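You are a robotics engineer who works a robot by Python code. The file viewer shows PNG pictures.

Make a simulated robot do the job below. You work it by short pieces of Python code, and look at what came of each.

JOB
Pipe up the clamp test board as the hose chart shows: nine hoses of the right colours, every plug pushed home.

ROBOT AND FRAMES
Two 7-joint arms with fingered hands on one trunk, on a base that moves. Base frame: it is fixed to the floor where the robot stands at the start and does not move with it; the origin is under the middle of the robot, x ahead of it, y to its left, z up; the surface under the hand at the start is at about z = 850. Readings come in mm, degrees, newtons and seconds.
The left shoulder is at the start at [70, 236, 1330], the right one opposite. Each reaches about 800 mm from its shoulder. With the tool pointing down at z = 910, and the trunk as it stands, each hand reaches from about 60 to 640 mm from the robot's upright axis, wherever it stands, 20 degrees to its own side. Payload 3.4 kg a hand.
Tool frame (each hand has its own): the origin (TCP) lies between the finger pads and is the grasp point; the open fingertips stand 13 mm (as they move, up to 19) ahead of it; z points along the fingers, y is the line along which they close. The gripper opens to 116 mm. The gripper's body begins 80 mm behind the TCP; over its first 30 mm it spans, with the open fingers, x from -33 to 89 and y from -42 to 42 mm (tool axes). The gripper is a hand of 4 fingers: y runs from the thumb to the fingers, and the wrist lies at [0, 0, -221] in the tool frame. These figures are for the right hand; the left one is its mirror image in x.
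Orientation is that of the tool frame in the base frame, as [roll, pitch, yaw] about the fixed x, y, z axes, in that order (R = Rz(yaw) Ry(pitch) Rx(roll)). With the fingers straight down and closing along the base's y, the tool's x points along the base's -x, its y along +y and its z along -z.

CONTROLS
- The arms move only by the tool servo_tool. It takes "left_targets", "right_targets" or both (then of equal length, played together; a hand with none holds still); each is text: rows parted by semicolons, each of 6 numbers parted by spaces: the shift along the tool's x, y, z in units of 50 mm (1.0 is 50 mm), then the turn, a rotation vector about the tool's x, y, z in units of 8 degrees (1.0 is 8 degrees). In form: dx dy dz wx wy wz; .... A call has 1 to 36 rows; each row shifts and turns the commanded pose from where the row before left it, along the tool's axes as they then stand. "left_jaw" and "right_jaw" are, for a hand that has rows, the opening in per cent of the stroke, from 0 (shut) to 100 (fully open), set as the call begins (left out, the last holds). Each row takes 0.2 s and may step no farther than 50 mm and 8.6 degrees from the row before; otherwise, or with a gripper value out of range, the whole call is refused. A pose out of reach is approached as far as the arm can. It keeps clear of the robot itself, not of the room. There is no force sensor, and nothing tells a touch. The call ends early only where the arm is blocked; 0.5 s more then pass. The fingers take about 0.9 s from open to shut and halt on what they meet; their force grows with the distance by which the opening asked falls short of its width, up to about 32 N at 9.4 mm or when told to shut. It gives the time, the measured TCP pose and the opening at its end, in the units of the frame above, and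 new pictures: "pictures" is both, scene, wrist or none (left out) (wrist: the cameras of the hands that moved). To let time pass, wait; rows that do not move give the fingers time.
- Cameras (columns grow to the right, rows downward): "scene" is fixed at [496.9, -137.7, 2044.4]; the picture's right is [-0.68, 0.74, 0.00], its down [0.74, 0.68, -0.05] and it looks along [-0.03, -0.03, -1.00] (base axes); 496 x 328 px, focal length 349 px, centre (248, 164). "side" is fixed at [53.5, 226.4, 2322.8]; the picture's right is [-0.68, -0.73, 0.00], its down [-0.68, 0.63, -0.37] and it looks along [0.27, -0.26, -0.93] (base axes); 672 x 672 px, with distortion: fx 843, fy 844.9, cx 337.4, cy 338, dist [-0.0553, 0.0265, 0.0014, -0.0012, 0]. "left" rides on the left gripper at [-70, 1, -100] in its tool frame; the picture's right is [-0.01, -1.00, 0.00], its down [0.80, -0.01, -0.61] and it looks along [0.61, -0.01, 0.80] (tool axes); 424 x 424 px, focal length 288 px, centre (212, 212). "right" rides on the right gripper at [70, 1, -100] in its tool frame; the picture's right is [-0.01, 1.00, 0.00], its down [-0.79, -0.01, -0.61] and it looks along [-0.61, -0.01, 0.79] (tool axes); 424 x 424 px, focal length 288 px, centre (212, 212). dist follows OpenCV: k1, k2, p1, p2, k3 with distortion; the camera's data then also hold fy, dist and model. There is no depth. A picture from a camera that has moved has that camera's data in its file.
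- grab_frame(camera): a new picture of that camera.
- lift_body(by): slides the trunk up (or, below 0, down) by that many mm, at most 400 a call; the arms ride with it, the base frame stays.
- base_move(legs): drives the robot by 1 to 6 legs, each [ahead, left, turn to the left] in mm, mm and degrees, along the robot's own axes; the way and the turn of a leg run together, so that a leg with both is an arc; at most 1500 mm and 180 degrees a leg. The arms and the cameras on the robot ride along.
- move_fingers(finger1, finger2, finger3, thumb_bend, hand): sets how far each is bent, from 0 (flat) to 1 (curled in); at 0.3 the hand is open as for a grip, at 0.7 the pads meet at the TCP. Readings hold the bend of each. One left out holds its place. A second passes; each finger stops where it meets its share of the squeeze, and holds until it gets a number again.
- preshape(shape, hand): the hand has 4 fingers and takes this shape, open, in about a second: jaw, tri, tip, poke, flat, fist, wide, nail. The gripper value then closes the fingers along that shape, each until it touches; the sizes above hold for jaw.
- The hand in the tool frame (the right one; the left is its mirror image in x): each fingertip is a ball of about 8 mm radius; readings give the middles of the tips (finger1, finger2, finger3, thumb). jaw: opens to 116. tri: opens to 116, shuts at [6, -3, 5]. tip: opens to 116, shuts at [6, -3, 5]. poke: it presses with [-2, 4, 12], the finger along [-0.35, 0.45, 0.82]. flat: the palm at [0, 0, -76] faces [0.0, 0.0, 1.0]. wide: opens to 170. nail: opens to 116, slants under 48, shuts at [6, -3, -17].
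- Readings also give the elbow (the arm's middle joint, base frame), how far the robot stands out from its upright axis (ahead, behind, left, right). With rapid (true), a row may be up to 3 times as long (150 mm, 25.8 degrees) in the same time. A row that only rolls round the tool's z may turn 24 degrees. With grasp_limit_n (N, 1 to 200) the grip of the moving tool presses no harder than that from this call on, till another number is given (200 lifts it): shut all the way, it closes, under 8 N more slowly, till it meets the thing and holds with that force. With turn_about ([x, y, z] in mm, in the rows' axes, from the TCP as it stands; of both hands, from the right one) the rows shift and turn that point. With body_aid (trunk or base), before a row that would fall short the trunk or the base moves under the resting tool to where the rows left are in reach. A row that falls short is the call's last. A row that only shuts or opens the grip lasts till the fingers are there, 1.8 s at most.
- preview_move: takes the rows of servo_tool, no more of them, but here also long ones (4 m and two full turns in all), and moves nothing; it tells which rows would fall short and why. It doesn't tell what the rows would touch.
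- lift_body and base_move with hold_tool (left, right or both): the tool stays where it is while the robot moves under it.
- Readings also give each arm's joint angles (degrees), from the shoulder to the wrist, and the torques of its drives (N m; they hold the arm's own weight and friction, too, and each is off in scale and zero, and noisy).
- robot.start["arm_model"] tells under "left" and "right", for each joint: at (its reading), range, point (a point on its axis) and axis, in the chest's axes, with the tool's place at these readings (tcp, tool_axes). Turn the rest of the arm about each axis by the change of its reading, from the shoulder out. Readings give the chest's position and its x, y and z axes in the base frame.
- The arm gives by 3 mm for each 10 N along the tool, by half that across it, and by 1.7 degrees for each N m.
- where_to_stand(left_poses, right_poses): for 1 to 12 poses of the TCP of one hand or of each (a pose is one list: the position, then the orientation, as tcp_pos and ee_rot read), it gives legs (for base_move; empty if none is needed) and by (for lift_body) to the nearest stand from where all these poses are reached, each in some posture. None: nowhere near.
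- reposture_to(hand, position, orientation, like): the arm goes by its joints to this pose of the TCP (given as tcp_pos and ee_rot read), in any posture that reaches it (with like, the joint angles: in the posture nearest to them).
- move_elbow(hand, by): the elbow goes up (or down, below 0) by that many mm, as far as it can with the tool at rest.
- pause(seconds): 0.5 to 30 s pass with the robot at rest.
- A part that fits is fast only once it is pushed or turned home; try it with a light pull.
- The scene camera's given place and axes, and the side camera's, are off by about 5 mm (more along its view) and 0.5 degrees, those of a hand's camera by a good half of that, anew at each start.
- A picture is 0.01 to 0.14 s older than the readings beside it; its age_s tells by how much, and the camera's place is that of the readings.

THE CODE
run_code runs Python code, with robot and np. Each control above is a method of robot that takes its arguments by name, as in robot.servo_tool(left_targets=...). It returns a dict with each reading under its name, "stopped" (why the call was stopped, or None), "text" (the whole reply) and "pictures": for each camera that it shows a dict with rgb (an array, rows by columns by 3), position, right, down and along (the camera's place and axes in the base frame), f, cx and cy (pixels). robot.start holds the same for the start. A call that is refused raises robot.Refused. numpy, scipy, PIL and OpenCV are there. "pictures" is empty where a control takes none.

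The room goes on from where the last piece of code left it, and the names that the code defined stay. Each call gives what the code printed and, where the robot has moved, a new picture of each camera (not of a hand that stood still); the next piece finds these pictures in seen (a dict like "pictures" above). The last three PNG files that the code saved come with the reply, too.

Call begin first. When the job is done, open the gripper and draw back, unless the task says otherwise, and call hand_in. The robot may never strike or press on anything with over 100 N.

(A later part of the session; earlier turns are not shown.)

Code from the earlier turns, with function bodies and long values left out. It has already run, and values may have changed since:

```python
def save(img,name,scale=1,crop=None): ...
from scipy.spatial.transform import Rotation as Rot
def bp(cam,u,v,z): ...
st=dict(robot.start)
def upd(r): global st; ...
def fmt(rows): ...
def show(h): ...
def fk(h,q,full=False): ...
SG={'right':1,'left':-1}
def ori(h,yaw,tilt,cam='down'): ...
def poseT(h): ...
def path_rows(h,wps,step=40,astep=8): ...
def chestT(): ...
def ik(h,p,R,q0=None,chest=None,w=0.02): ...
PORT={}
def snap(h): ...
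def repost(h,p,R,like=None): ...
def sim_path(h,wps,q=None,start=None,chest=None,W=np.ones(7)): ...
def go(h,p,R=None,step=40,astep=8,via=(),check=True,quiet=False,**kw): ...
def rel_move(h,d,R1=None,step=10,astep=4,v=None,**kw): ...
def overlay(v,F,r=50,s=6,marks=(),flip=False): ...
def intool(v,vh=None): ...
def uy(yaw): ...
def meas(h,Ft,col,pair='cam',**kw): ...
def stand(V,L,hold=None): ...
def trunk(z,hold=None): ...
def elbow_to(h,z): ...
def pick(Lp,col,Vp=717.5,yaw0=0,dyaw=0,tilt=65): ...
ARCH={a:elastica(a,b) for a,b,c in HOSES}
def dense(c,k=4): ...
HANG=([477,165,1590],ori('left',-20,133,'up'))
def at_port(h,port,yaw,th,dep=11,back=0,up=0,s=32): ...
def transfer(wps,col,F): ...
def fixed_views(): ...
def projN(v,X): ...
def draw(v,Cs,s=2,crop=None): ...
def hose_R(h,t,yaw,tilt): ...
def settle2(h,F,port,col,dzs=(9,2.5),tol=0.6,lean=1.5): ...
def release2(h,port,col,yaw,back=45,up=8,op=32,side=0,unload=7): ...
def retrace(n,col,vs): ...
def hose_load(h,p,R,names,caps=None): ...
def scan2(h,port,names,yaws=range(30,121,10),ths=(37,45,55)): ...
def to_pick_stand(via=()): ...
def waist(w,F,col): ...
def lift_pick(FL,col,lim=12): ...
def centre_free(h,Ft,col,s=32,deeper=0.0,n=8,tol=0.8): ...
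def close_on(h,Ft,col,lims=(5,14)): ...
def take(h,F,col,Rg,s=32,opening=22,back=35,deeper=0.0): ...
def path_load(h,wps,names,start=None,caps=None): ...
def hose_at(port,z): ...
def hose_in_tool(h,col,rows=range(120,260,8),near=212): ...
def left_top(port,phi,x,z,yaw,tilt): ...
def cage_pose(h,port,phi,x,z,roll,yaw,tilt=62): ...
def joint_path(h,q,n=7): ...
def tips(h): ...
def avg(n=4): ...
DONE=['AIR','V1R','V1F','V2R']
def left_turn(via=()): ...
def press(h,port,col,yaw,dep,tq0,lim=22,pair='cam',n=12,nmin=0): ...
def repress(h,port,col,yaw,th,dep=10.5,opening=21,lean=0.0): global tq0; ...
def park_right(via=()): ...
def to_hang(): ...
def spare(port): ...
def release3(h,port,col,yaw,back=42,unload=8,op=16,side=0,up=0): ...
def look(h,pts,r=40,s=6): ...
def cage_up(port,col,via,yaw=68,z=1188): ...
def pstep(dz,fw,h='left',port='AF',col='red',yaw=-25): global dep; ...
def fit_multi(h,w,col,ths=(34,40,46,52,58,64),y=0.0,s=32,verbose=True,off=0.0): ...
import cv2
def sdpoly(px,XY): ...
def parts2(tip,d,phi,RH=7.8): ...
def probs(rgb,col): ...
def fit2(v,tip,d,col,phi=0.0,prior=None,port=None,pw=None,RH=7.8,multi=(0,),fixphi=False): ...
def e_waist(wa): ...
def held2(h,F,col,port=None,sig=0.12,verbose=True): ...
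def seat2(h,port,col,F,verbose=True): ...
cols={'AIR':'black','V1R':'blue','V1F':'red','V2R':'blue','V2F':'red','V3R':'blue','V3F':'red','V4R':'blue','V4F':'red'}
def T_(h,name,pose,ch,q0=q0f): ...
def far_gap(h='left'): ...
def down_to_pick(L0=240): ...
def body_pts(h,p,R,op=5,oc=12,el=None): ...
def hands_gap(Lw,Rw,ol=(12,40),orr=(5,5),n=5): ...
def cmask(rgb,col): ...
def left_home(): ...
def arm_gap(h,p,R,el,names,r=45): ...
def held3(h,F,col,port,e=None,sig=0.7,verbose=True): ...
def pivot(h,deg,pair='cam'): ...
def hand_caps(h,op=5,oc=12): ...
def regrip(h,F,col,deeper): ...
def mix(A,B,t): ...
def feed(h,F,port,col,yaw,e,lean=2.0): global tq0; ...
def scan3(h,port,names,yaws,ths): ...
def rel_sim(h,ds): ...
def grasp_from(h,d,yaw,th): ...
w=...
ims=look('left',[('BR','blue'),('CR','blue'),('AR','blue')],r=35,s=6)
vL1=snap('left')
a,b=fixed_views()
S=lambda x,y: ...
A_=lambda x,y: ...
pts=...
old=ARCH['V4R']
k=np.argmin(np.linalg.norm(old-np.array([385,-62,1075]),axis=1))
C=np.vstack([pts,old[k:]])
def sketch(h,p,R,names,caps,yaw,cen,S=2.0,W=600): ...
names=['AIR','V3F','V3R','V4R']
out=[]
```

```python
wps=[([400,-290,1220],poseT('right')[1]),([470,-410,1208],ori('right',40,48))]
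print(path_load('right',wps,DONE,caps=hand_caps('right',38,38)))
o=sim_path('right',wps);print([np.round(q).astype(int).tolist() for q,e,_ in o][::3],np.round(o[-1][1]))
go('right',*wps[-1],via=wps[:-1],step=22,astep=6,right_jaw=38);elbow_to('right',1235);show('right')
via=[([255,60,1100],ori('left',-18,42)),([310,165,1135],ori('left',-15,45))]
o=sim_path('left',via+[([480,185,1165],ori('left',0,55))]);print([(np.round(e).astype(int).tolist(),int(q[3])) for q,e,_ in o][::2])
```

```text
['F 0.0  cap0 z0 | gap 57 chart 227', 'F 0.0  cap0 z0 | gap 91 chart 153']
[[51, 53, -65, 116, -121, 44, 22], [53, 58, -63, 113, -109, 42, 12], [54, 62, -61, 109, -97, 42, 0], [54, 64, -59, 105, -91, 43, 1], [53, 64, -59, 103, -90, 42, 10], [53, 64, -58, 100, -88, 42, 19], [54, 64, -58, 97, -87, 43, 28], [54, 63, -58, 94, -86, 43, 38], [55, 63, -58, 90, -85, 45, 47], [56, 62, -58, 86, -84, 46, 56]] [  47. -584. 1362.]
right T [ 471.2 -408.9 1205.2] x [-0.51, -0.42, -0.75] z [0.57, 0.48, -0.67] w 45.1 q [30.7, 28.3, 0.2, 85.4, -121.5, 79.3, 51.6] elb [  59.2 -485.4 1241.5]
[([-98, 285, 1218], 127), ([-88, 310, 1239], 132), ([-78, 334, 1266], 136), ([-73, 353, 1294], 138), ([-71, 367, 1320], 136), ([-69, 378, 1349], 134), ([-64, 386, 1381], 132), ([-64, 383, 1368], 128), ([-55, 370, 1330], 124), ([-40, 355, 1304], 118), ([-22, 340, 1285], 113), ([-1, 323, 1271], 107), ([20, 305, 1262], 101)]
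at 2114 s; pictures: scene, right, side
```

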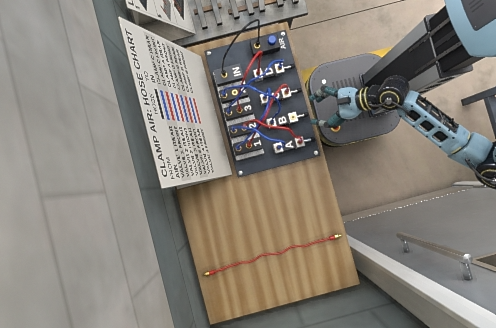

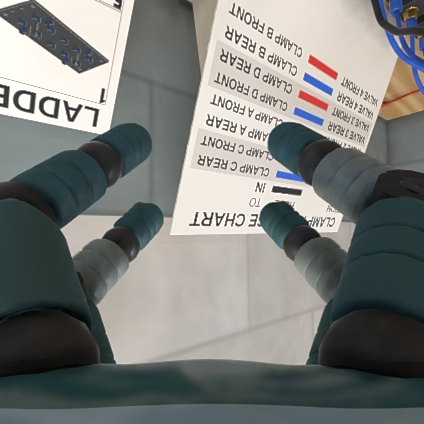

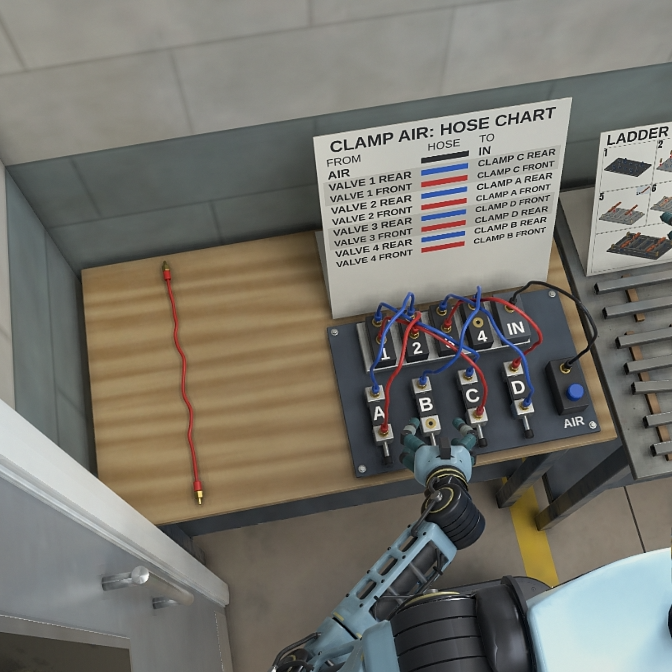

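```python
stages=[([240,90,1030],ori('left',-18,42)),([270,175,1040],ori('left',-20,42)),([380,200,1090],ori('left',-8,50))]
print(path_load('left',stages,DONE,caps=hand_caps('left',30,30)))
for s_ in stages:
    elbow_to('left',1190);go('left',*s_,step=22,left_jaw=38);show('left')
elbow_to('left',1185);left_turn();print(chestT()[0])
```

```text
['F 0.0  cap0 z0 | gap 39 chart 309', 'F 0.0  cap0 z0 | gap 49 chart 287', 'F 0.0  cap0 z0 | gap 65 chart 210']
left T [ 239.6   91.1 1026.8] x [0.71, -0.23, 0.67] z [0.63, -0.21, -0.75] w 43.5 q [-25.5, 52.7, -20.8, 129.3, 7.7, -44.1, -52.9] elb [-128.2  333.3 1264.6]
left T [ 268.9  172.8 1040.6] x [0.7, -0.25, 0.67] z [0.63, -0.23, -0.74] w 43.3 q [-29.8, 23.2, 12.1, 123.2, 39.5, -54.9, -109.8] elb [-178.4  231.3 1202.3]
left T [ 378.2  199.5 1091.4] x [0.64, -0.09, 0.77] z [0.76, -0.11, -0.64] w 43.3 q [-7.7, 13.2, 12.6, 113.5, 27.3, -59.5, -105.1] elb [ -87.7  185.3 1169.3]
['F 0.0  cap0 z0 | gap 75 chart 150']
left T [ 480.1  185.7 1164. ] x [-0.34, 0.01, -0.94] z [0.94, -0.0, -0.34] w 43.3 q [4.9, 16.4, 1.1, 103.3, 11.6, -38.1, 95.2] elb [ -29.   196.8 1175.5]
[-149.1 -118.6 1432.6]
at 2130 s; pictures: scene, left, side
```

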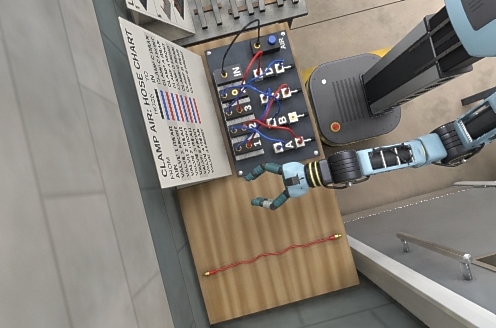

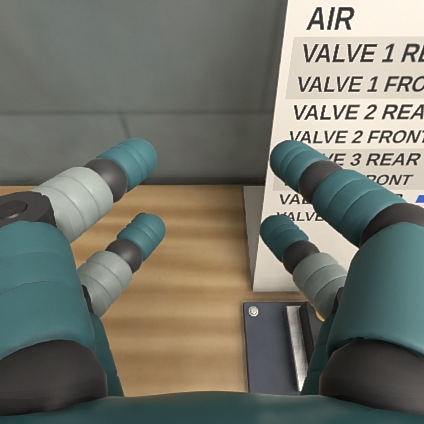

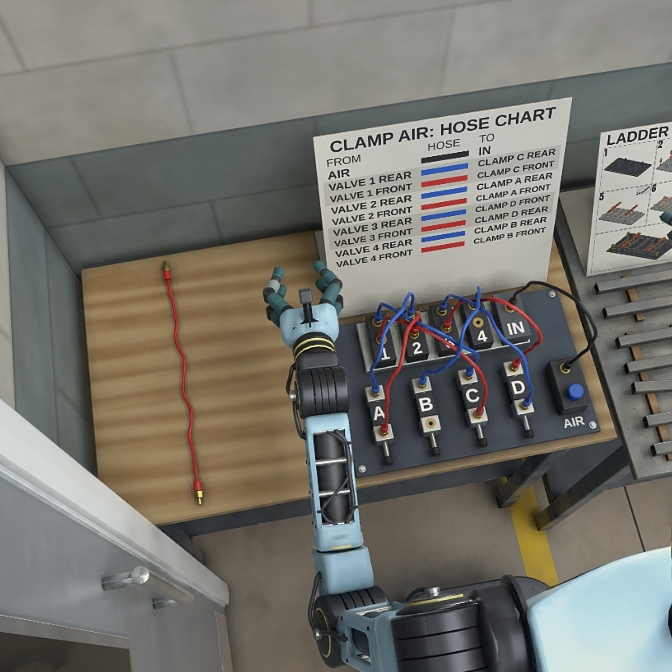

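```python
elbow_to('right',1222);stand(15,-40,'right');show('right');assert abs(chestT()[0][0]-15)<12
trunk(1232,'right');show('left');show('right');print(chestT()[0])
FL,ims=pick(427,'red',Vp=716.5);show('left')
save(np.hstack(ims),'p.png')
```

```text
stand [  12.9  -40.2 1433.5]
right T [ 472.2 -408.  1207.7] x [-0.51, -0.42, -0.75] z [0.57, 0.48, -0.67] w 45.1 q [0.0, 27.4, 33.0, 113.8, -111.5, 94.6, 45.9] elb [ 102.1 -412.8 1194.8]
left T [643.6 262.1 964.2] x [-0.35, -0.0, -0.94] z [0.94, -0.0, -0.35] w 43.3 q [5.1, 16.3, 1.0, 102.9, 11.9, -38.1, 95.2] elb [134.7 270.6 973.4]
right T [ 472.5 -408.1 1208.2] x [-0.51, -0.42, -0.75] z [0.57, 0.48, -0.67] w 45.1 q [30.8, 46.4, 25.5, 110.8, -97.7, 110.4, 71.0] elb [ 192.8 -485.1 1092.5]
[  13.3  -39.8 1234.9]
Traceback (most recent call last):
  File "code370", line 3, in <module>
    FL,ims=pick(427,'red',Vp=716.5);show('left')
           ~~~~^^^^^^^^^^^^^^^^^^^^
  File "code70", line 9, in pick
    go('left',pg+[0,0,45],R,step=30,left_jaw=19,grasp_limit_n=200)
    ~~^^^^^^^^^^^^^^^^^^^^^^^^^^^^^^^^^^^^^^^^^^^^^^^^^^^^^^^^^^^^
  File "code20", line 7, in go
    if worst>350: raise RuntimeError('elbow near door %.0f'%worst)
                  ^^^^^^^^^^^^^^^^^^^^^^^^^^^^^^^^^^^^^^^^^^^^^^^^
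RuntimeError: elbow near door 366
at 2139 s; pictures: scene, left, side
```

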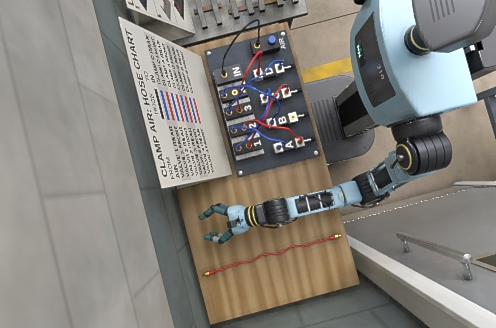

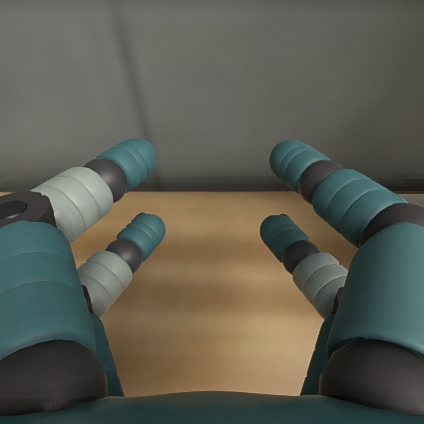

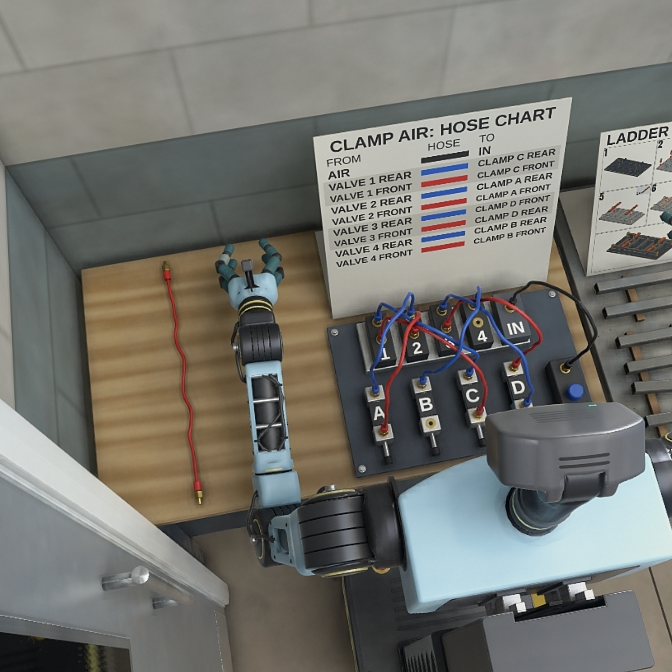

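```python
go('left',[688,360,930],ori('left',0,65,'up'),step=25,left_jaw=19,grasp_limit_n=200);show('left')
elbow_to('left',st['left_elbow'][2]-22);show('left')
FL,ims=pick(427,'red',Vp=716.5);show('left')
save(np.hstack(ims),'p.png')
```

```text
left T [685.8 362.2 929.8] x [-0.42, 0.0, -0.91] z [0.91, -0.0, -0.42] w 21.1 q [16.7, 30.2, -1.9, 79.2, 35.6, -31.5, 83.3] elb [ 182.3  330.6 1017.9]
left T [686.6 360.5 929.7] x [-0.42, 0.01, -0.91] z [0.91, -0.01, -0.42] w 21.0 q [17.6, 19.0, 10.4, 79.6, 34.1, -37.9, 68.8] elb [190.  289.5 996.2]
  fingers [0.48, 0.63, 0.62, 0.48] [[-19.4, 39.9, 4.3], [19.1, 19.0, 4.8], [18.8, -18.4, 5.8], [-17.9, -39.8, 4.5]]
plug [717.  428.3 857.1] 3.4 [1.26]
  err [-1.3  0.5 -0.7]
  err [-0.9  0.1 -0.3]
  in hand: s 30.6  beyond pads 1.8  y 0.2  th 25.8  side lean 0.1  width 64.7 sc [1.25]
     hex -8
left T [689.8 427.4 877.4] x [-0.42, -0.03, -0.91] z [0.9, 0.05, -0.42] w 64.7 q [22.2, 23.5, 10.2, 60.3, 50.2, -27.3, 53.5] elb [ 204.5  308.6 1015. ]
at 2146 s; pictures: scene, left, side, p.png
```

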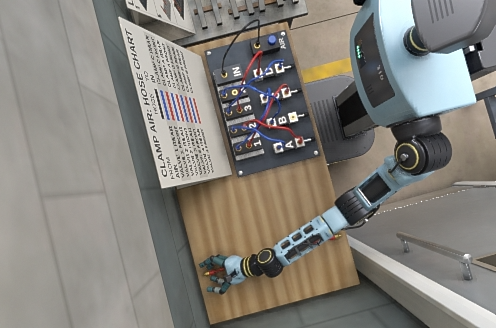

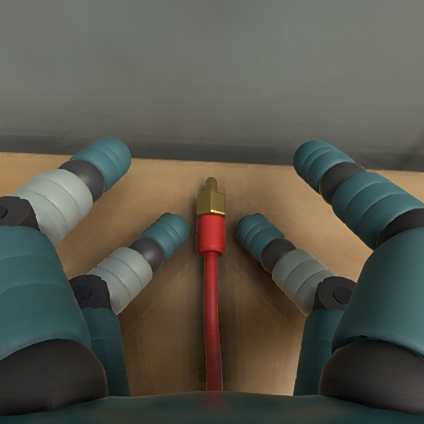

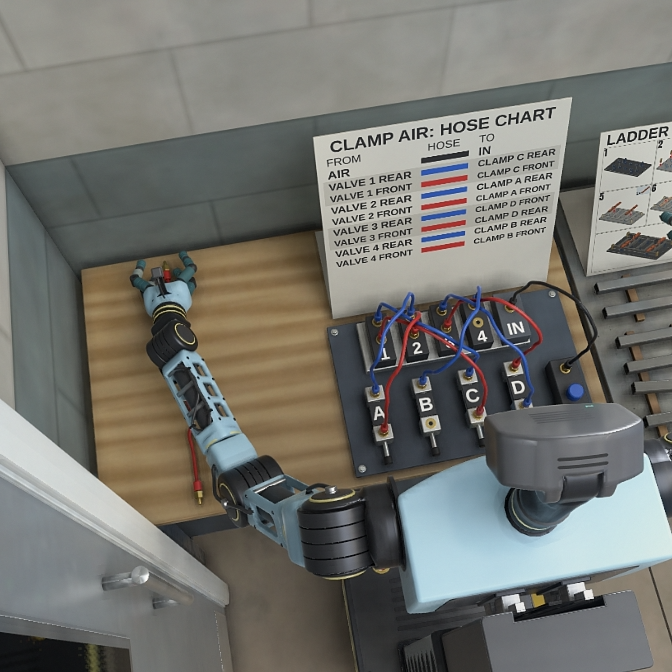

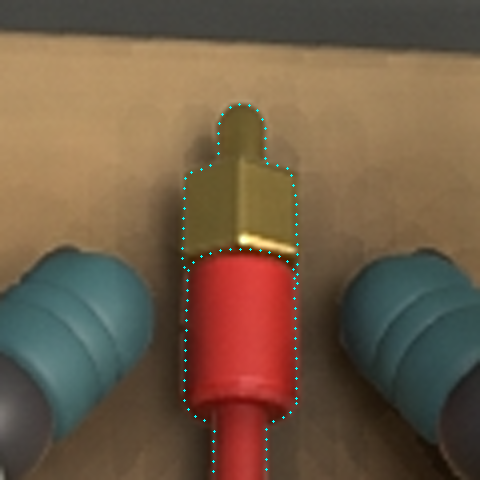

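```python
rel_move('left',[-1.0,0,-0.8],step=2)
FL,ims=lift_pick(FL,'red',20);show('left');print(far_gap())
save(np.hstack(ims),'p.png')
```

```text
grip 5 [0.7, 0.65, 0.69, 0.7] [[-19.1, 6.4, 4.9], [19.1, 16.7, 4.9], [18.8, -9.2, 4.3], [-17.9, -3.9, 4.3]]
  grip 20 [0.71, 0.66, 0.7, 0.7] [[-18.9, 6.9, 4.5], [18.8, 13.5, 4.1], [18.5, -7.8, 3.1], [-18.0, -3.5, 3.9]]
  in hand: s 33.3  beyond pads 1.9  y 3.2  th 25.4  side lean 0.5  width 0.7 sc [1.09]
     hex 9
  waist 9.4
  fingers [0.58, 0.65, 0.7, 0.53] [[-19.1, 24.4, 6.7], [19.1, 14.8, 3.5], [18.9, -9.3, 4.1], [-18.4, -34.9, 5.1]]
  fingers [0.49, 0.65, 0.7, 0.48] [[-19.4, 39.3, 4.4], [19.1, 14.8, 3.5], [18.9, -9.3, 4.1], [-18.7, -40.0, 5.0]]
  in hand: s 33.5  beyond pads 2.3  y 2.8  th 24.9  side lean 0.3  width 64.4 sc [1.11]
     hex -7
  waist 10.0
left T [684.9 428.7 903.2] x [-0.42, -0.03, -0.9] z [0.9, 0.05, -0.43] w 64.4 q [20.2, 23.6, 12.2, 67.7, 44.4, -32.1, 60.0] elb [ 196.8  311.4 1007.9]
24.1
at 2155 s; pictures: scene, left, side, p.png
```

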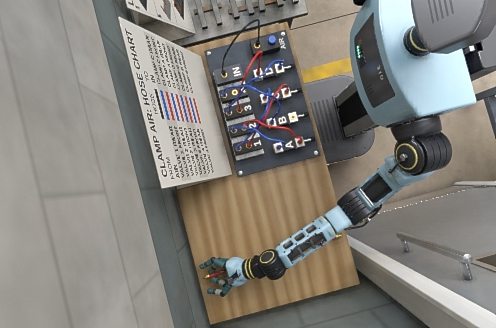

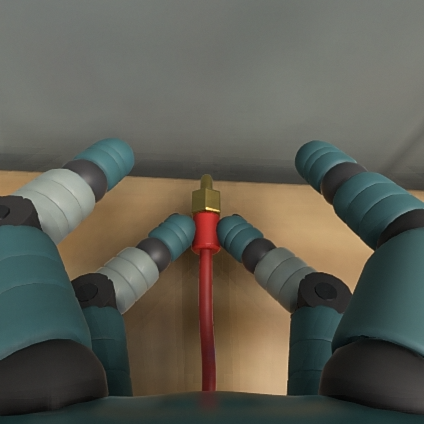

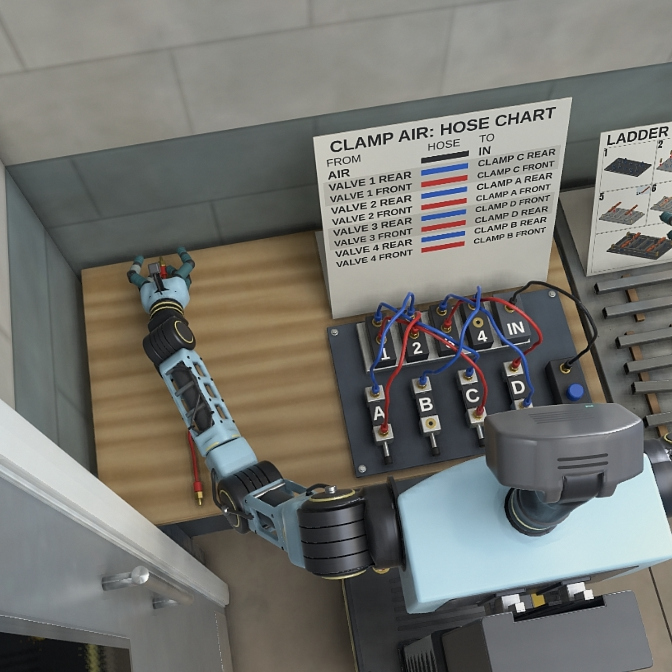

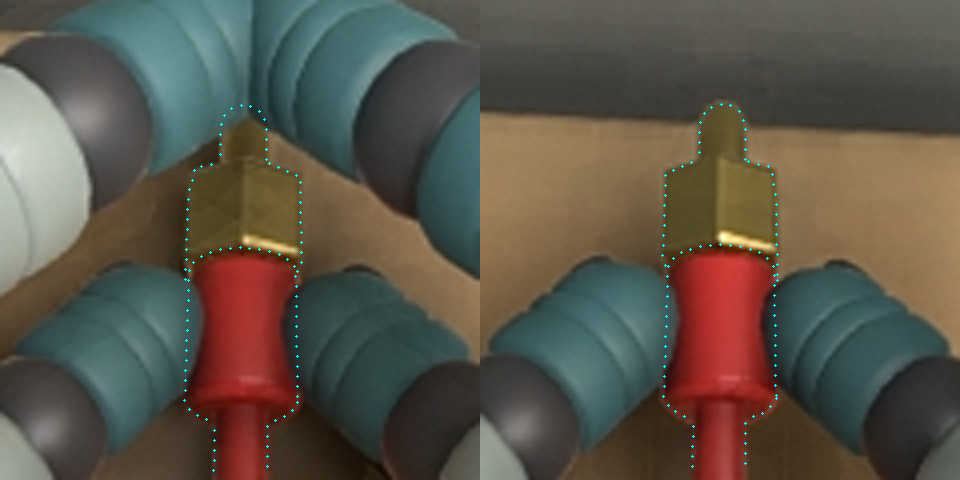

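```python
go('left',[670,420,965],ori('left',0,78,'up'),step=15,astep=4);show('left')
trunk(1415,'right');show('left');print(far_gap())
wps=[([600,405,1270],ori('left',5,105,'up')),([550,370,1370],ori('left',5,120,'up')),([505,270,1420],ori('left',-3,125,'up')),HANG]
go('left',*wps[1],via=wps[:1],step=15,astep=4);show('left');print(far_gap())
go('left',*wps[-1],via=wps[2:-1],step=16,astep=5);show('left');print(far_gap())
upd(robot.pause(seconds=4));w,FL=meas('left',FL,'red','far');print(waist(w,FL,'red'),far_gap());show('right')
save(overlay(intool(w),FL,50,5),'p.png')
```

```text
left T [669.2 418.1 966.3] x [-0.21, -0.0, -0.98] z [0.98, 0.01, -0.21] w 64.6 q [11.8, 25.3, 14.2, 79.6, 60.4, -25.4, 50.1] elb [163.7 318.4 998.2]
left T [ 668.8  416.4 1149.8] x [-0.21, -0.0, -0.98] z [0.98, 0.01, -0.21] w 64.6 q [11.8, 25.2, 14.2, 79.6, 60.6, -25.3, 49.8] elb [ 160.8  317.6 1183.9]
24.1
left T [ 551.1  369.  1369.3] x [0.5, 0.04, -0.86] z [0.86, 0.07, 0.5] w 64.6 q [-0.2, 3.2, 29.1, 116.5, 105.8, -19.4, -1.7] elb [ 108.2  223.4 1146.3]
24.1
STOPPED: stopped in row 15 (left hand): the arm was blocked; the commanded pose is now the measured one
Traceback (most recent call last):
  File "code373", line 5, in <module>
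    go('left',*wps[-1],via=wps[2:-1],step=16,astep=5);show('left');print(far_gap())
    ~~^^^^^^^^^^^^^^^^^^^^^^^^^^^^^^^^^^^^^^^^^^^^^^^
  File "code20", line 13, in go
    if r.get('stopped'): raise RuntimeError(r['stopped'])
                         ^^^^^^^^^^^^^^^^^^^^^^^^^^^^^^^^
RuntimeError: stopped in row 15 (left hand): the arm was blocked; the commanded pose is now the measured one
at 2167 s; pictures: scene, left, side
```

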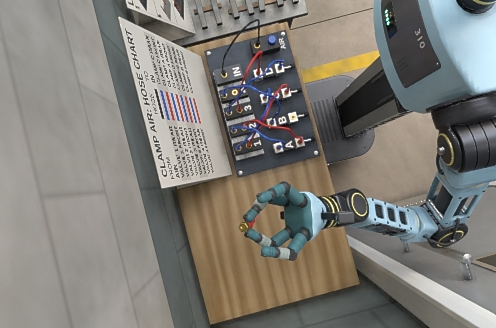

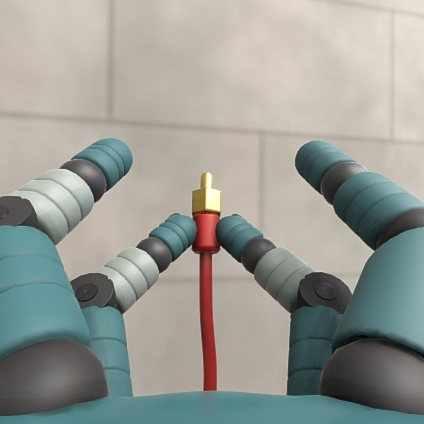

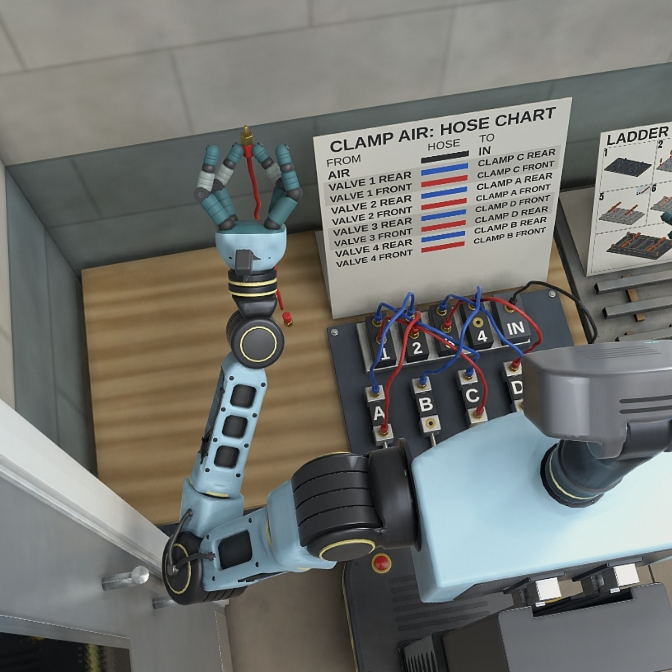

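```python
show('left');print(st['left_joint torques'],far_gap(),chestT()[0]);print(st.get('text','')[:1500])
a2,b2=fixed_views()
im=np.hstack([a['rgb'][380:672,0:300],a2['rgb'][380:672,0:300]]);save(im,'p.png',3)
im=np.hstack([b['rgb'][190:328,330:496],b2['rgb'][190:328,330:496]]);save(im,'q.png',5)
```

```text
left T [ 493.4  229.4 1487.8] x [0.61, -0.11, -0.79] z [0.78, -0.13, 0.62] w 64.7 q [-9.8, 38.8, 9.0, 139.9, 114.7, 16.7, 13.6] elb [  74.4  370.1 1203.3]
[4.0, 6.74, 4.69, 3.58, -0.14, 0.26, 0.02] 24.1 [  12.6  -42.1 1415.3]
clock: 2167.3
left_tcp_pos: [538.5, -78.2, 1487.8]
left_ee_rot: [-0.4, 52.0, -43.3]
left_width: 64.7
left_shape: fingers
left_bend: [0.48, 0.66, 0.7, 0.48]
left_fingertips: [[-19.4, 39.3, 4.4], [19.1, 14.8, 3.5], [18.9, -9.3, 4.1], [-18.7, -40.0, 5.0]]
left_joint angles: [-9.8, 38.8, 9.0, 139.9, 114.7, 16.7, 13.6]
left_joint torques: [4.0, 6.74, 4.69, 3.58, -0.14, 0.26, 0.02]
left_elbow: [264.9, 269.0, 1203.3]
right_tcp_pos: [169.8, -600.8, 1206.3]
right_ee_rot: [179.7, 48.3, -173.6]
right_width: 45.1
right_shape: jaw
right_bend: [0.55, 0.55, 0.55, 0.54]
right_fingertips: [[18.4, 29.6, 4.1], [-19.0, 30.3, 5.0], [-18.9, -29.4, 4.0], [19.8, -30.1, 4.1]]
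right_joint angles: [1.7, 28.8, 33.1, 114.4, -110.5, 96.2, 48.3]
right_joint torques: [7.86, 5.78, 3.03, 3.51, 0.32, -0.4, -0.09]
right_elbow: [-140.7, -411.2, 1183.4]
left joints allow a turn about the tool's z of: [210.0, -210.0]
trunk travel left (down, up): [-922.0, 18.0]
robot x, y, heading: [-13.6, -40.7, -33.9]
stands out: [511.0, 263.0, 483.0, 528.0]
chest position: [-12.5, -42.1, 1415.3]
chest axes: [[0.831, -0.5563, -0.0017], [0.5563, 0.831, 0.0018], [0.0004, -0.0024, 1.0]]
stopped in row 15 (left hand): the arm was blocked; the commanded pose is now the measured one
at 2171 s; pictures: p.png, q.png
```

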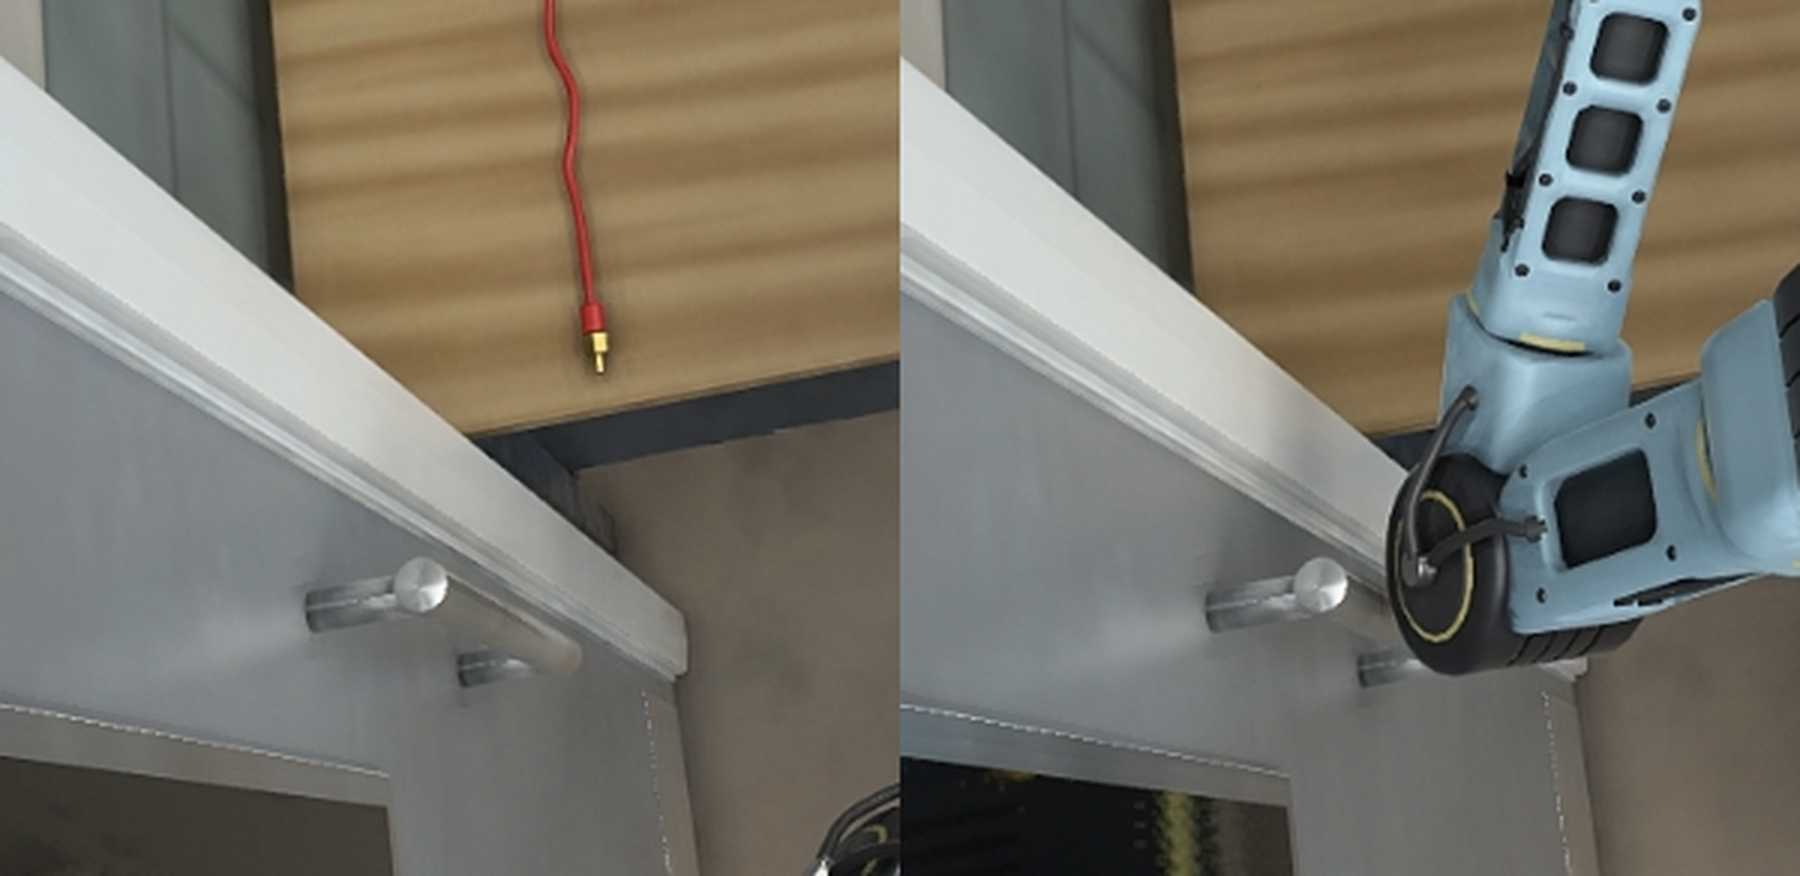

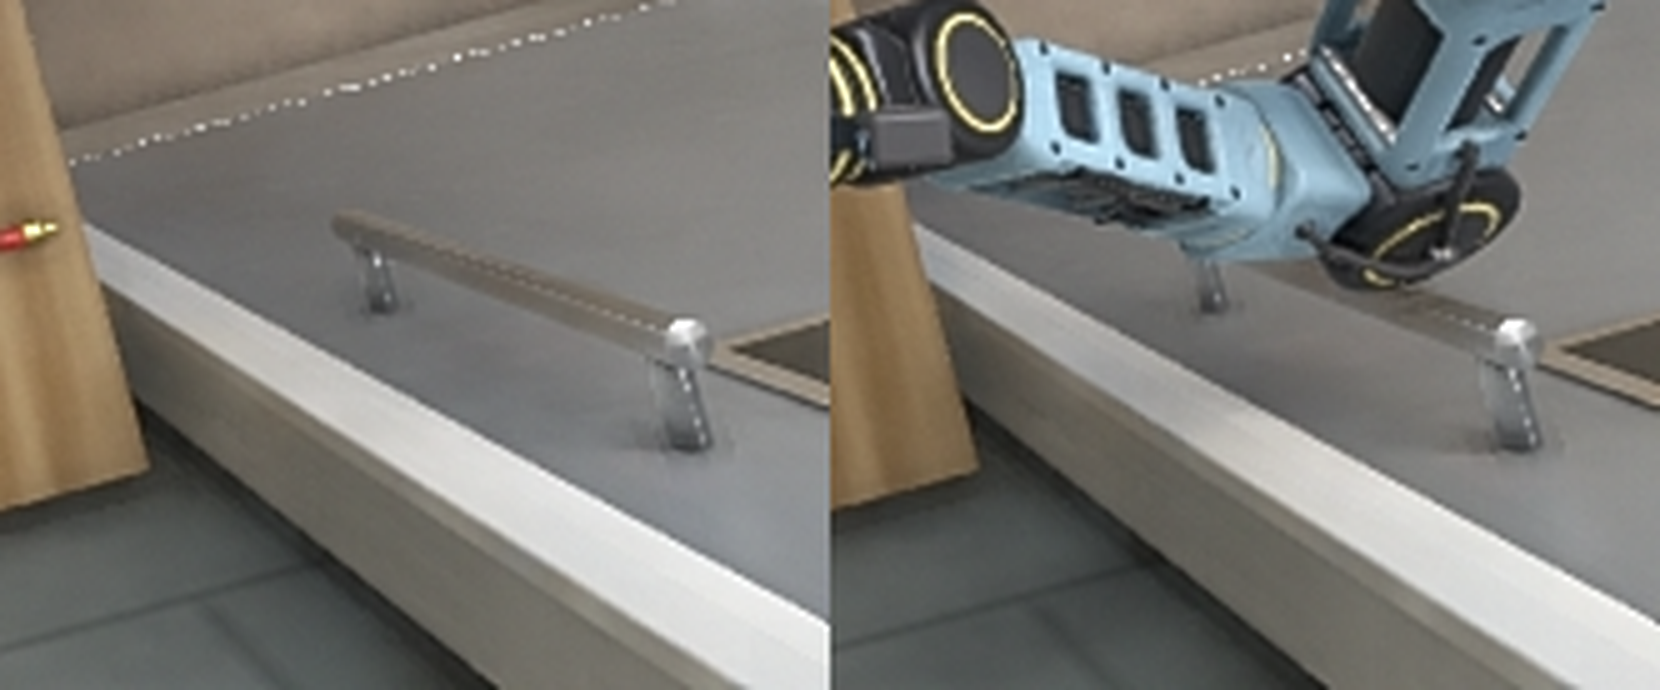

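```python
stand(10,-92,'right');show('left');show('right');print(far_gap(),st['left_joint torques'])
p,R=poseT('left')
for q0 in ([-10,39,9,140,115,17,14],[0,10,15,140,60,-20,45],[18,-10,9,143,47,-38,57]):
    q,e,el=ik('left',*HANG,q0=q0);print(np.round(q),round(e,1),np.round(el))
o=sim_path('left',[HANG]);print([(np.round(q).astype(int).tolist(),np.round(e).astype(int).tolist()) for q,e,_ in o])
```

```text
stand [  10.4  -89.3 1415.4]
left T [ 489.3  181.5 1488.8] x [0.61, -0.11, -0.79] z [0.77, -0.13, 0.62] w 64.7 q [-9.8, 38.8, 9.1, 139.9, 114.6, 16.7, 13.6] elb [  75.   320.5 1203.2]
right T [ 472.2 -408.3 1206.5] x [-0.51, -0.43, -0.75] z [0.57, 0.48, -0.67] w 45.1 q [0.6, 26.2, 27.1, 121.5, -114.6, 93.7, 54.6] elb [ 104.6 -458.1 1177.9]
24.1 [5.03, 4.75, 3.7, 3.17, -0.17, 0.25, 0.06]
[  5.  57.  10. 139. 134.  21.  18.] 0.0 [ 122.  379. 1276.]
[ 19.   5.  17. 139.  56. -32.  65.] 0.0 [ 193.  177. 1167.]
[ 21.  -3.  19. 139.  58. -39.  57.] 0.0 [ 205.  138. 1171.]
[([-7, 42, 9, 140, 119, 18, 13], [84, 335, 1215]), ([-5, 46, 9, 140, 123, 19, 13], [92, 346, 1226]), ([-3, 49, 10, 140, 127, 20, 14], [100, 355, 1238]), ([-1, 52, 10, 140, 130, 20, 14], [108, 364, 1249]), ([2, 54, 10, 140, 133, 20, 15], [116, 371, 1261]), ([5, 57, 10, 139, 136, 21, 16], [123, 377, 1272])]
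at 2177 s; pictures: scene, left, side
```

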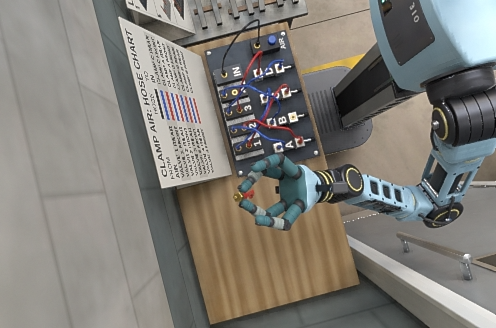

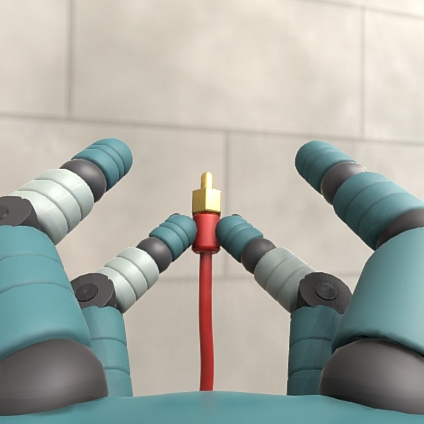

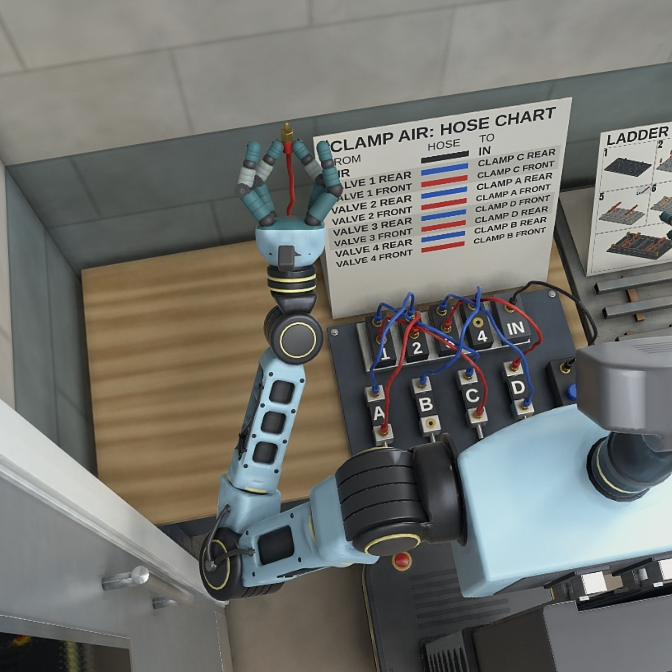

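```python
upd(robot.move_elbow(hand='left',by=-50.));show('left');print(far_gap());print(st['text'].split('\n')[-1])
o=sim_path('left',[HANG]);print([(np.round(q).astype(int).tolist(),np.round(e).astype(int).tolist()) for q,e,_ in o])
print(robot.preview_move(left_targets=fmt(path_rows('left',[HANG],16,5)))['text'])
```

```text
left T [ 489.7  181.6 1488.7] x [0.61, -0.11, -0.79] z [0.77, -0.13, 0.62] w 64.7 q [-6.9, 24.6, 11.0, 139.9, 155.1, 6.4, -34.2] elb [  82.4  264.5 1167. ]
24.1
chest axes: [[0.8312, -0.556, -0.0016], [0.556, 0.8312, 0.0003], [0.0011, -0.0011, 1.0]]
[([-4, 28, 11, 140, 157, 8, -33], [91, 279, 1175]), ([-2, 31, 11, 140, 159, 10, -31], [101, 292, 1183]), ([0, 34, 11, 140, 162, 11, -30], [111, 304, 1192]), ([3, 37, 11, 140, 164, 12, -28], [121, 314, 1202]), ([6, 40, 11, 140, 164, 13, -25], [131, 326, 1213]), ([9, 43, 10, 139, 164, 14, -21], [140, 337, 1226])]
every row is in reach
left fingertips at the last pose, as now bent (base frame): [[516.0, -93.0, 1607.0], [512.0, -127.0, 1578.0], [493.0, -142.0, 1578.0], [454.0, -141.0, 1606.0]]
at 2182 s; pictures: scene, side
```

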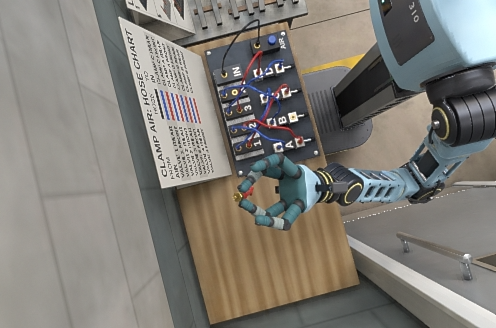

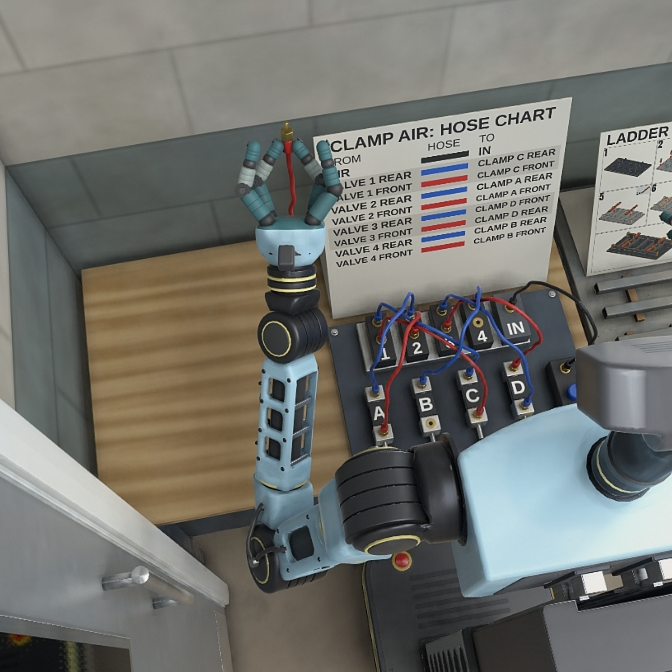

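```python
p,R=poseT('left');qa=np.array(st['left_joint angles']);c,Rc=chestT()
for q0 in ([-6.9,24.6,11,139.9,-25,-6.4,146],[0,8,15,140,50,-15,70],[3,0,17,140,70,-22,50]):
    q,e,el=ik('left',p,R,q0=q0,w=0.05);dev=[]
    for t in np.linspace(0,1,11):
        P_,Rt,pts,ax=fk('left',qa+(q-qa)*t,True);dev.append((round(np.linalg.norm(Rc@P_+c-p)),round(np.degrees(Rot.from_matrix((Rc@Rt).T@R).magnitude()))))
    print(np.round(q),round(e,2),np.round(el),dev)
```

```text
[ -6.  25.  10. 140. -25.  -7. 146.] 0.0 [  82.  265. 1167.] [(3, 0), (11, 2), (17, 4), (22, 5), (25, 6), (26, 7), (24, 6), (21, 5), (16, 4), (9, 2), (0, 0)]
[ -4.  13.  12. 140.  49.  -9.  66.] 0.02 [  90.  216. 1150.] [(3, 0), (11, 2), (17, 4), (22, 5), (25, 6), (25, 6), (24, 6), (21, 5), (16, 4), (9, 2), (0, 0)]
[ -1.   2.  15. 139.  66. -19.  42.] 0.02 [ 102.  165. 1142.] [(3, 0), (14, 3), (23, 5), (30, 7), (34, 8), (35, 9), (33, 8), (28, 7), (21, 5), (12, 3), (0, 0)]
at 2182 s; pictures: none, as the robot has not moved
```

```python
repost('left',p,R,q);print(far_gap())
o=sim_path('left',[HANG]);print([(np.round(q).astype(int).tolist(),np.round(e).astype(int).tolist()) for q,e,_ in o])
```

```text
Traceback (most recent call last):
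  File "code378", line 1, in <module>
    repost('left',p,R,q);print(far_gap())
    ~~~~~~^^^^^^^^^^^^^^
  File "code18", line 12, in repost
    r=upd(robot.reposture_to(hand=h,position=[float(x) for x in T2B(p)],orientation=[float(x) for x in Rot.from_matrix(RT@R).as_euler('xyz',degrees=True)],**kw));show(h);return r
          ~~~~~~~~~~~~~~~~~~^^^^^^^^^^^^^^^^^^^^^^^^^^^^^^^^^^^^^^^^^^^^^^^^^^^^^^^^^^^^^^^^^^^^^^^^^^^^^^^^^^^^^^^^^^^^^^^^^^^^^^^^^^^^^^^^^^^^^^^^^^^^^^^^^^^^
Refused: it found no way there; nothing moved
at 2182 s; pictures: scene, side
```

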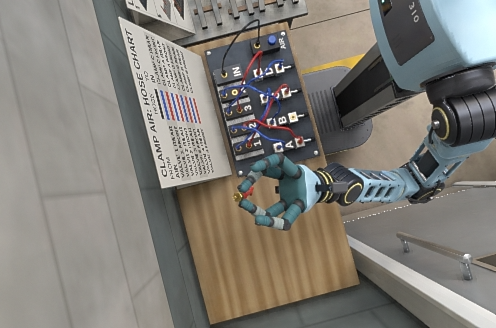

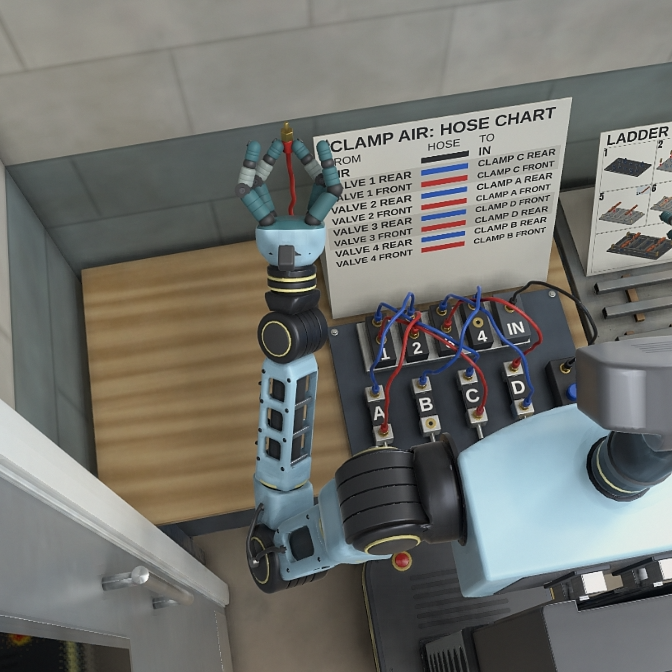

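```python
def jpath(h,q,p1,R1):
    qa=np.array(st[h+'_joint angles']);c,Rc=chestT();out=[]
    for t in np.linspace(0,1,7):
        P_,Rt,pts,ax=fk(h,qa+(q-qa)*t,True);out.append((np.round(Rc@P_+c).astype(int).tolist(),np.round(Rc@Rt[:,2],1).tolist(),int((Rc@pts[3]+c)[1])))
    return out
for p1,R1,q0 in (([520,185,1530],ori('left',-12,122,'up'),[15,10,5,130,20,-20,100]),([520,185,1530],ori('left',-12,122,'up'),[10,20,5,130,-10,-20,130])):
    q,e,el=ik('left',p1,R1,q0=q0,w=0.05);print(np.round(q),round(e,2),np.round(el));print(jpath('left',q,p1,R1))
```

```text
[  9.  25.  12. 137.  27. -23.  99.] 0.03 [ 147.  266. 1177.]
[([487, 183, 1490], [0.8, -0.1, 0.6], 265), ([475, 173, 1515], [0.7, -0.2, 0.7], 265), ([469, 158, 1528], [0.7, -0.3, 0.7], 265), ([473, 146, 1532], [0.7, -0.3, 0.7], 265), ([486, 143, 1530], [0.7, -0.3, 0.6], 265), ([504, 156, 1528], [0.8, -0.3, 0.6], 265), ([520, 185, 1530], [0.8, -0.2, 0.5], 265)]
[  6.  38.  10. 137.   2. -20. 133.] 0.04 [ 132.  319. 1208.]
[([487, 183, 1490], [0.8, -0.1, 0.6], 265), ([477, 168, 1511], [0.7, -0.2, 0.7], 275), ([474, 148, 1520], [0.7, -0.3, 0.7], 284), ([481, 134, 1518], [0.7, -0.4, 0.6], 293), ([495, 135, 1513], [0.7, -0.4, 0.6], 302), ([512, 153, 1515], [0.8, -0.3, 0.5], 310), ([520, 185, 1530], [0.8, -0.2, 0.5], 319)]
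at 2182 s; pictures: none, as the robot has not moved
```

```python
stand(-125,-90,'right');show('left');show('right');print(far_gap())
p,R=poseT('left');p1=p+[62,8,40];R1=ori('left',-10,120,'up')
q,e,el=ik('left',p1,R1,q0=[15,10,5,130,20,-20,100],w=0.05);print(np.round(q),round(e,2),np.round(el));print(jpath('left',q,p1,R1))
assert e<0.5
try: repost('left',p1,R1,q)
except robot.Refused as ex: print('refused',ex)
print(far_gap())
```

```text
stand [-125.7  -90.8 1415.4]
left T [ 355.8  180.2 1487.7] x [0.61, -0.11, -0.79] z [0.77, -0.13, 0.62] w 64.7 q [-6.9, 24.7, 11.1, 140.0, 155.1, 6.5, -34.1] elb [ -52.4  263.9 1169. ]
right T [ 470.1 -408.8 1206.6] x [-0.51, -0.42, -0.75] z [0.57, 0.48, -0.67] w 45.1 q [27.9, 28.5, 7.7, 90.1, -121.2, 85.8, 50.3] elb [  73.  -462.2 1216.8]
24.1
[ 15.  24.   9. 130.  25. -25.  98.] 0.02 [  37.  257. 1183.]
[([351, 180, 1490], [0.8, -0.1, 0.6], 264), ([343, 171, 1515], [0.7, -0.2, 0.7], 262), ([343, 155, 1528], [0.7, -0.3, 0.7], 261), ([353, 143, 1531], [0.7, -0.3, 0.7], 260), ([373, 142, 1528], [0.7, -0.3, 0.6], 259), ([397, 156, 1525], [0.8, -0.3, 0.5], 258), ([418, 188, 1528], [0.9, -0.2, 0.5], 257)]
refused it found no way there; nothing moved
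24.1
at 2185 s; pictures: scene, left, side
```

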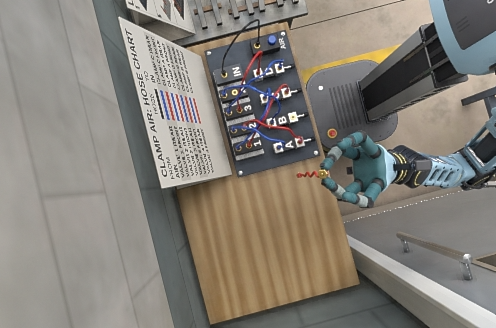

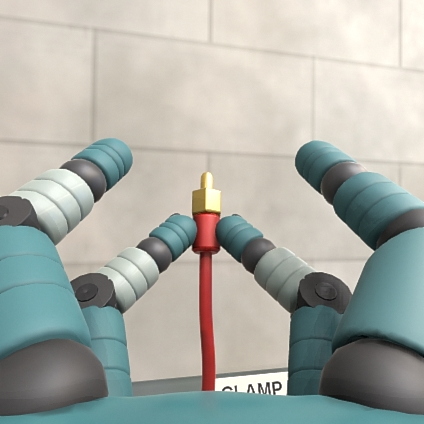

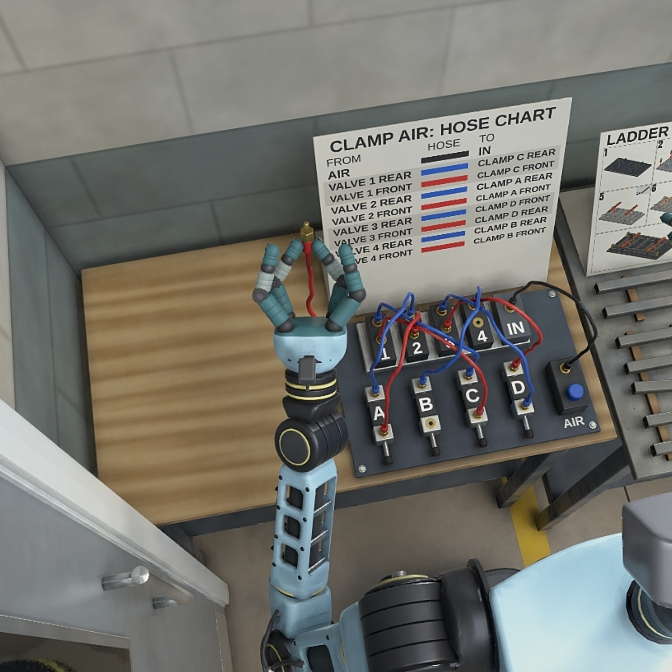

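```python
def jwps(h,qs,n=8):
    qa=np.array(st[h+'_joint angles']);c,Rc=chestT();p,R=poseT(h);P0,R0=fk(h,qa);dp=p-(Rc@P0+c);dR=R@(Rc@R0).T;out=[]
    for q in qs:
        q=np.array(q,float)
        for t in np.linspace(0,1,n+1)[1:]:
            P_,Rt=fk(h,qa+(q-qa)*t);out.append((Rc@P_+c+dp,dR@Rc@Rt))
        qa=q
    return out
def yt(R): return round(np.degrees(np.arctan2(R[1,2],R[0,2]))),round(np.degrees(np.arccos(-R[2,2]))),round(np.degrees(np.arcsin(R[2,1])))
qa=np.array(st['left_joint angles']);wps=jwps('left',[qa+[8,0,0,-22,0,-20,0]],8)
print([(np.round(p).astype(int).tolist(),yt(R)) for p,R in wps])
o=sim_path('left',wps);print([np.round(q).astype(int).tolist() for q,e,_ in o][::2],np.round(o[-1][1]))
go('left',*wps[-1],via=wps[:-1],step=20,astep=5);show('left');print(far_gap())
```

```text
[([365, 183, 1482], (-11, 128, 0)), ([374, 187, 1476], (-12, 128, 1)), ([383, 190, 1470], (-13, 128, 2)), ([392, 194, 1464], (-13, 128, 2)), ([400, 197, 1458], (-14, 128, 3)), ([408, 201, 1452], (-15, 128, 3)), ([415, 205, 1446], (-16, 128, 4)), ([422, 209, 1439], (-17, 128, 4))]
[[-5, 24, 11, 136, 155, 4, -34], [-3, 24, 11, 131, 155, -1, -34], [-1, 24, 11, 125, 155, -6, -34], [1, 25, 11, 120, 155, -11, -34]] [ -18.  263. 1170.]
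left T [ 422.7  209.3 1440.4] x [0.61, -0.1, -0.78] z [0.75, -0.23, 0.62] w 64.7 q [2.0, 20.0, 13.3, 118.0, 138.1, -16.1, -19.6] elb [ -19.2  247.7 1161.6]
23.200000000000003
at 2189 s; pictures: scene, left, side
```

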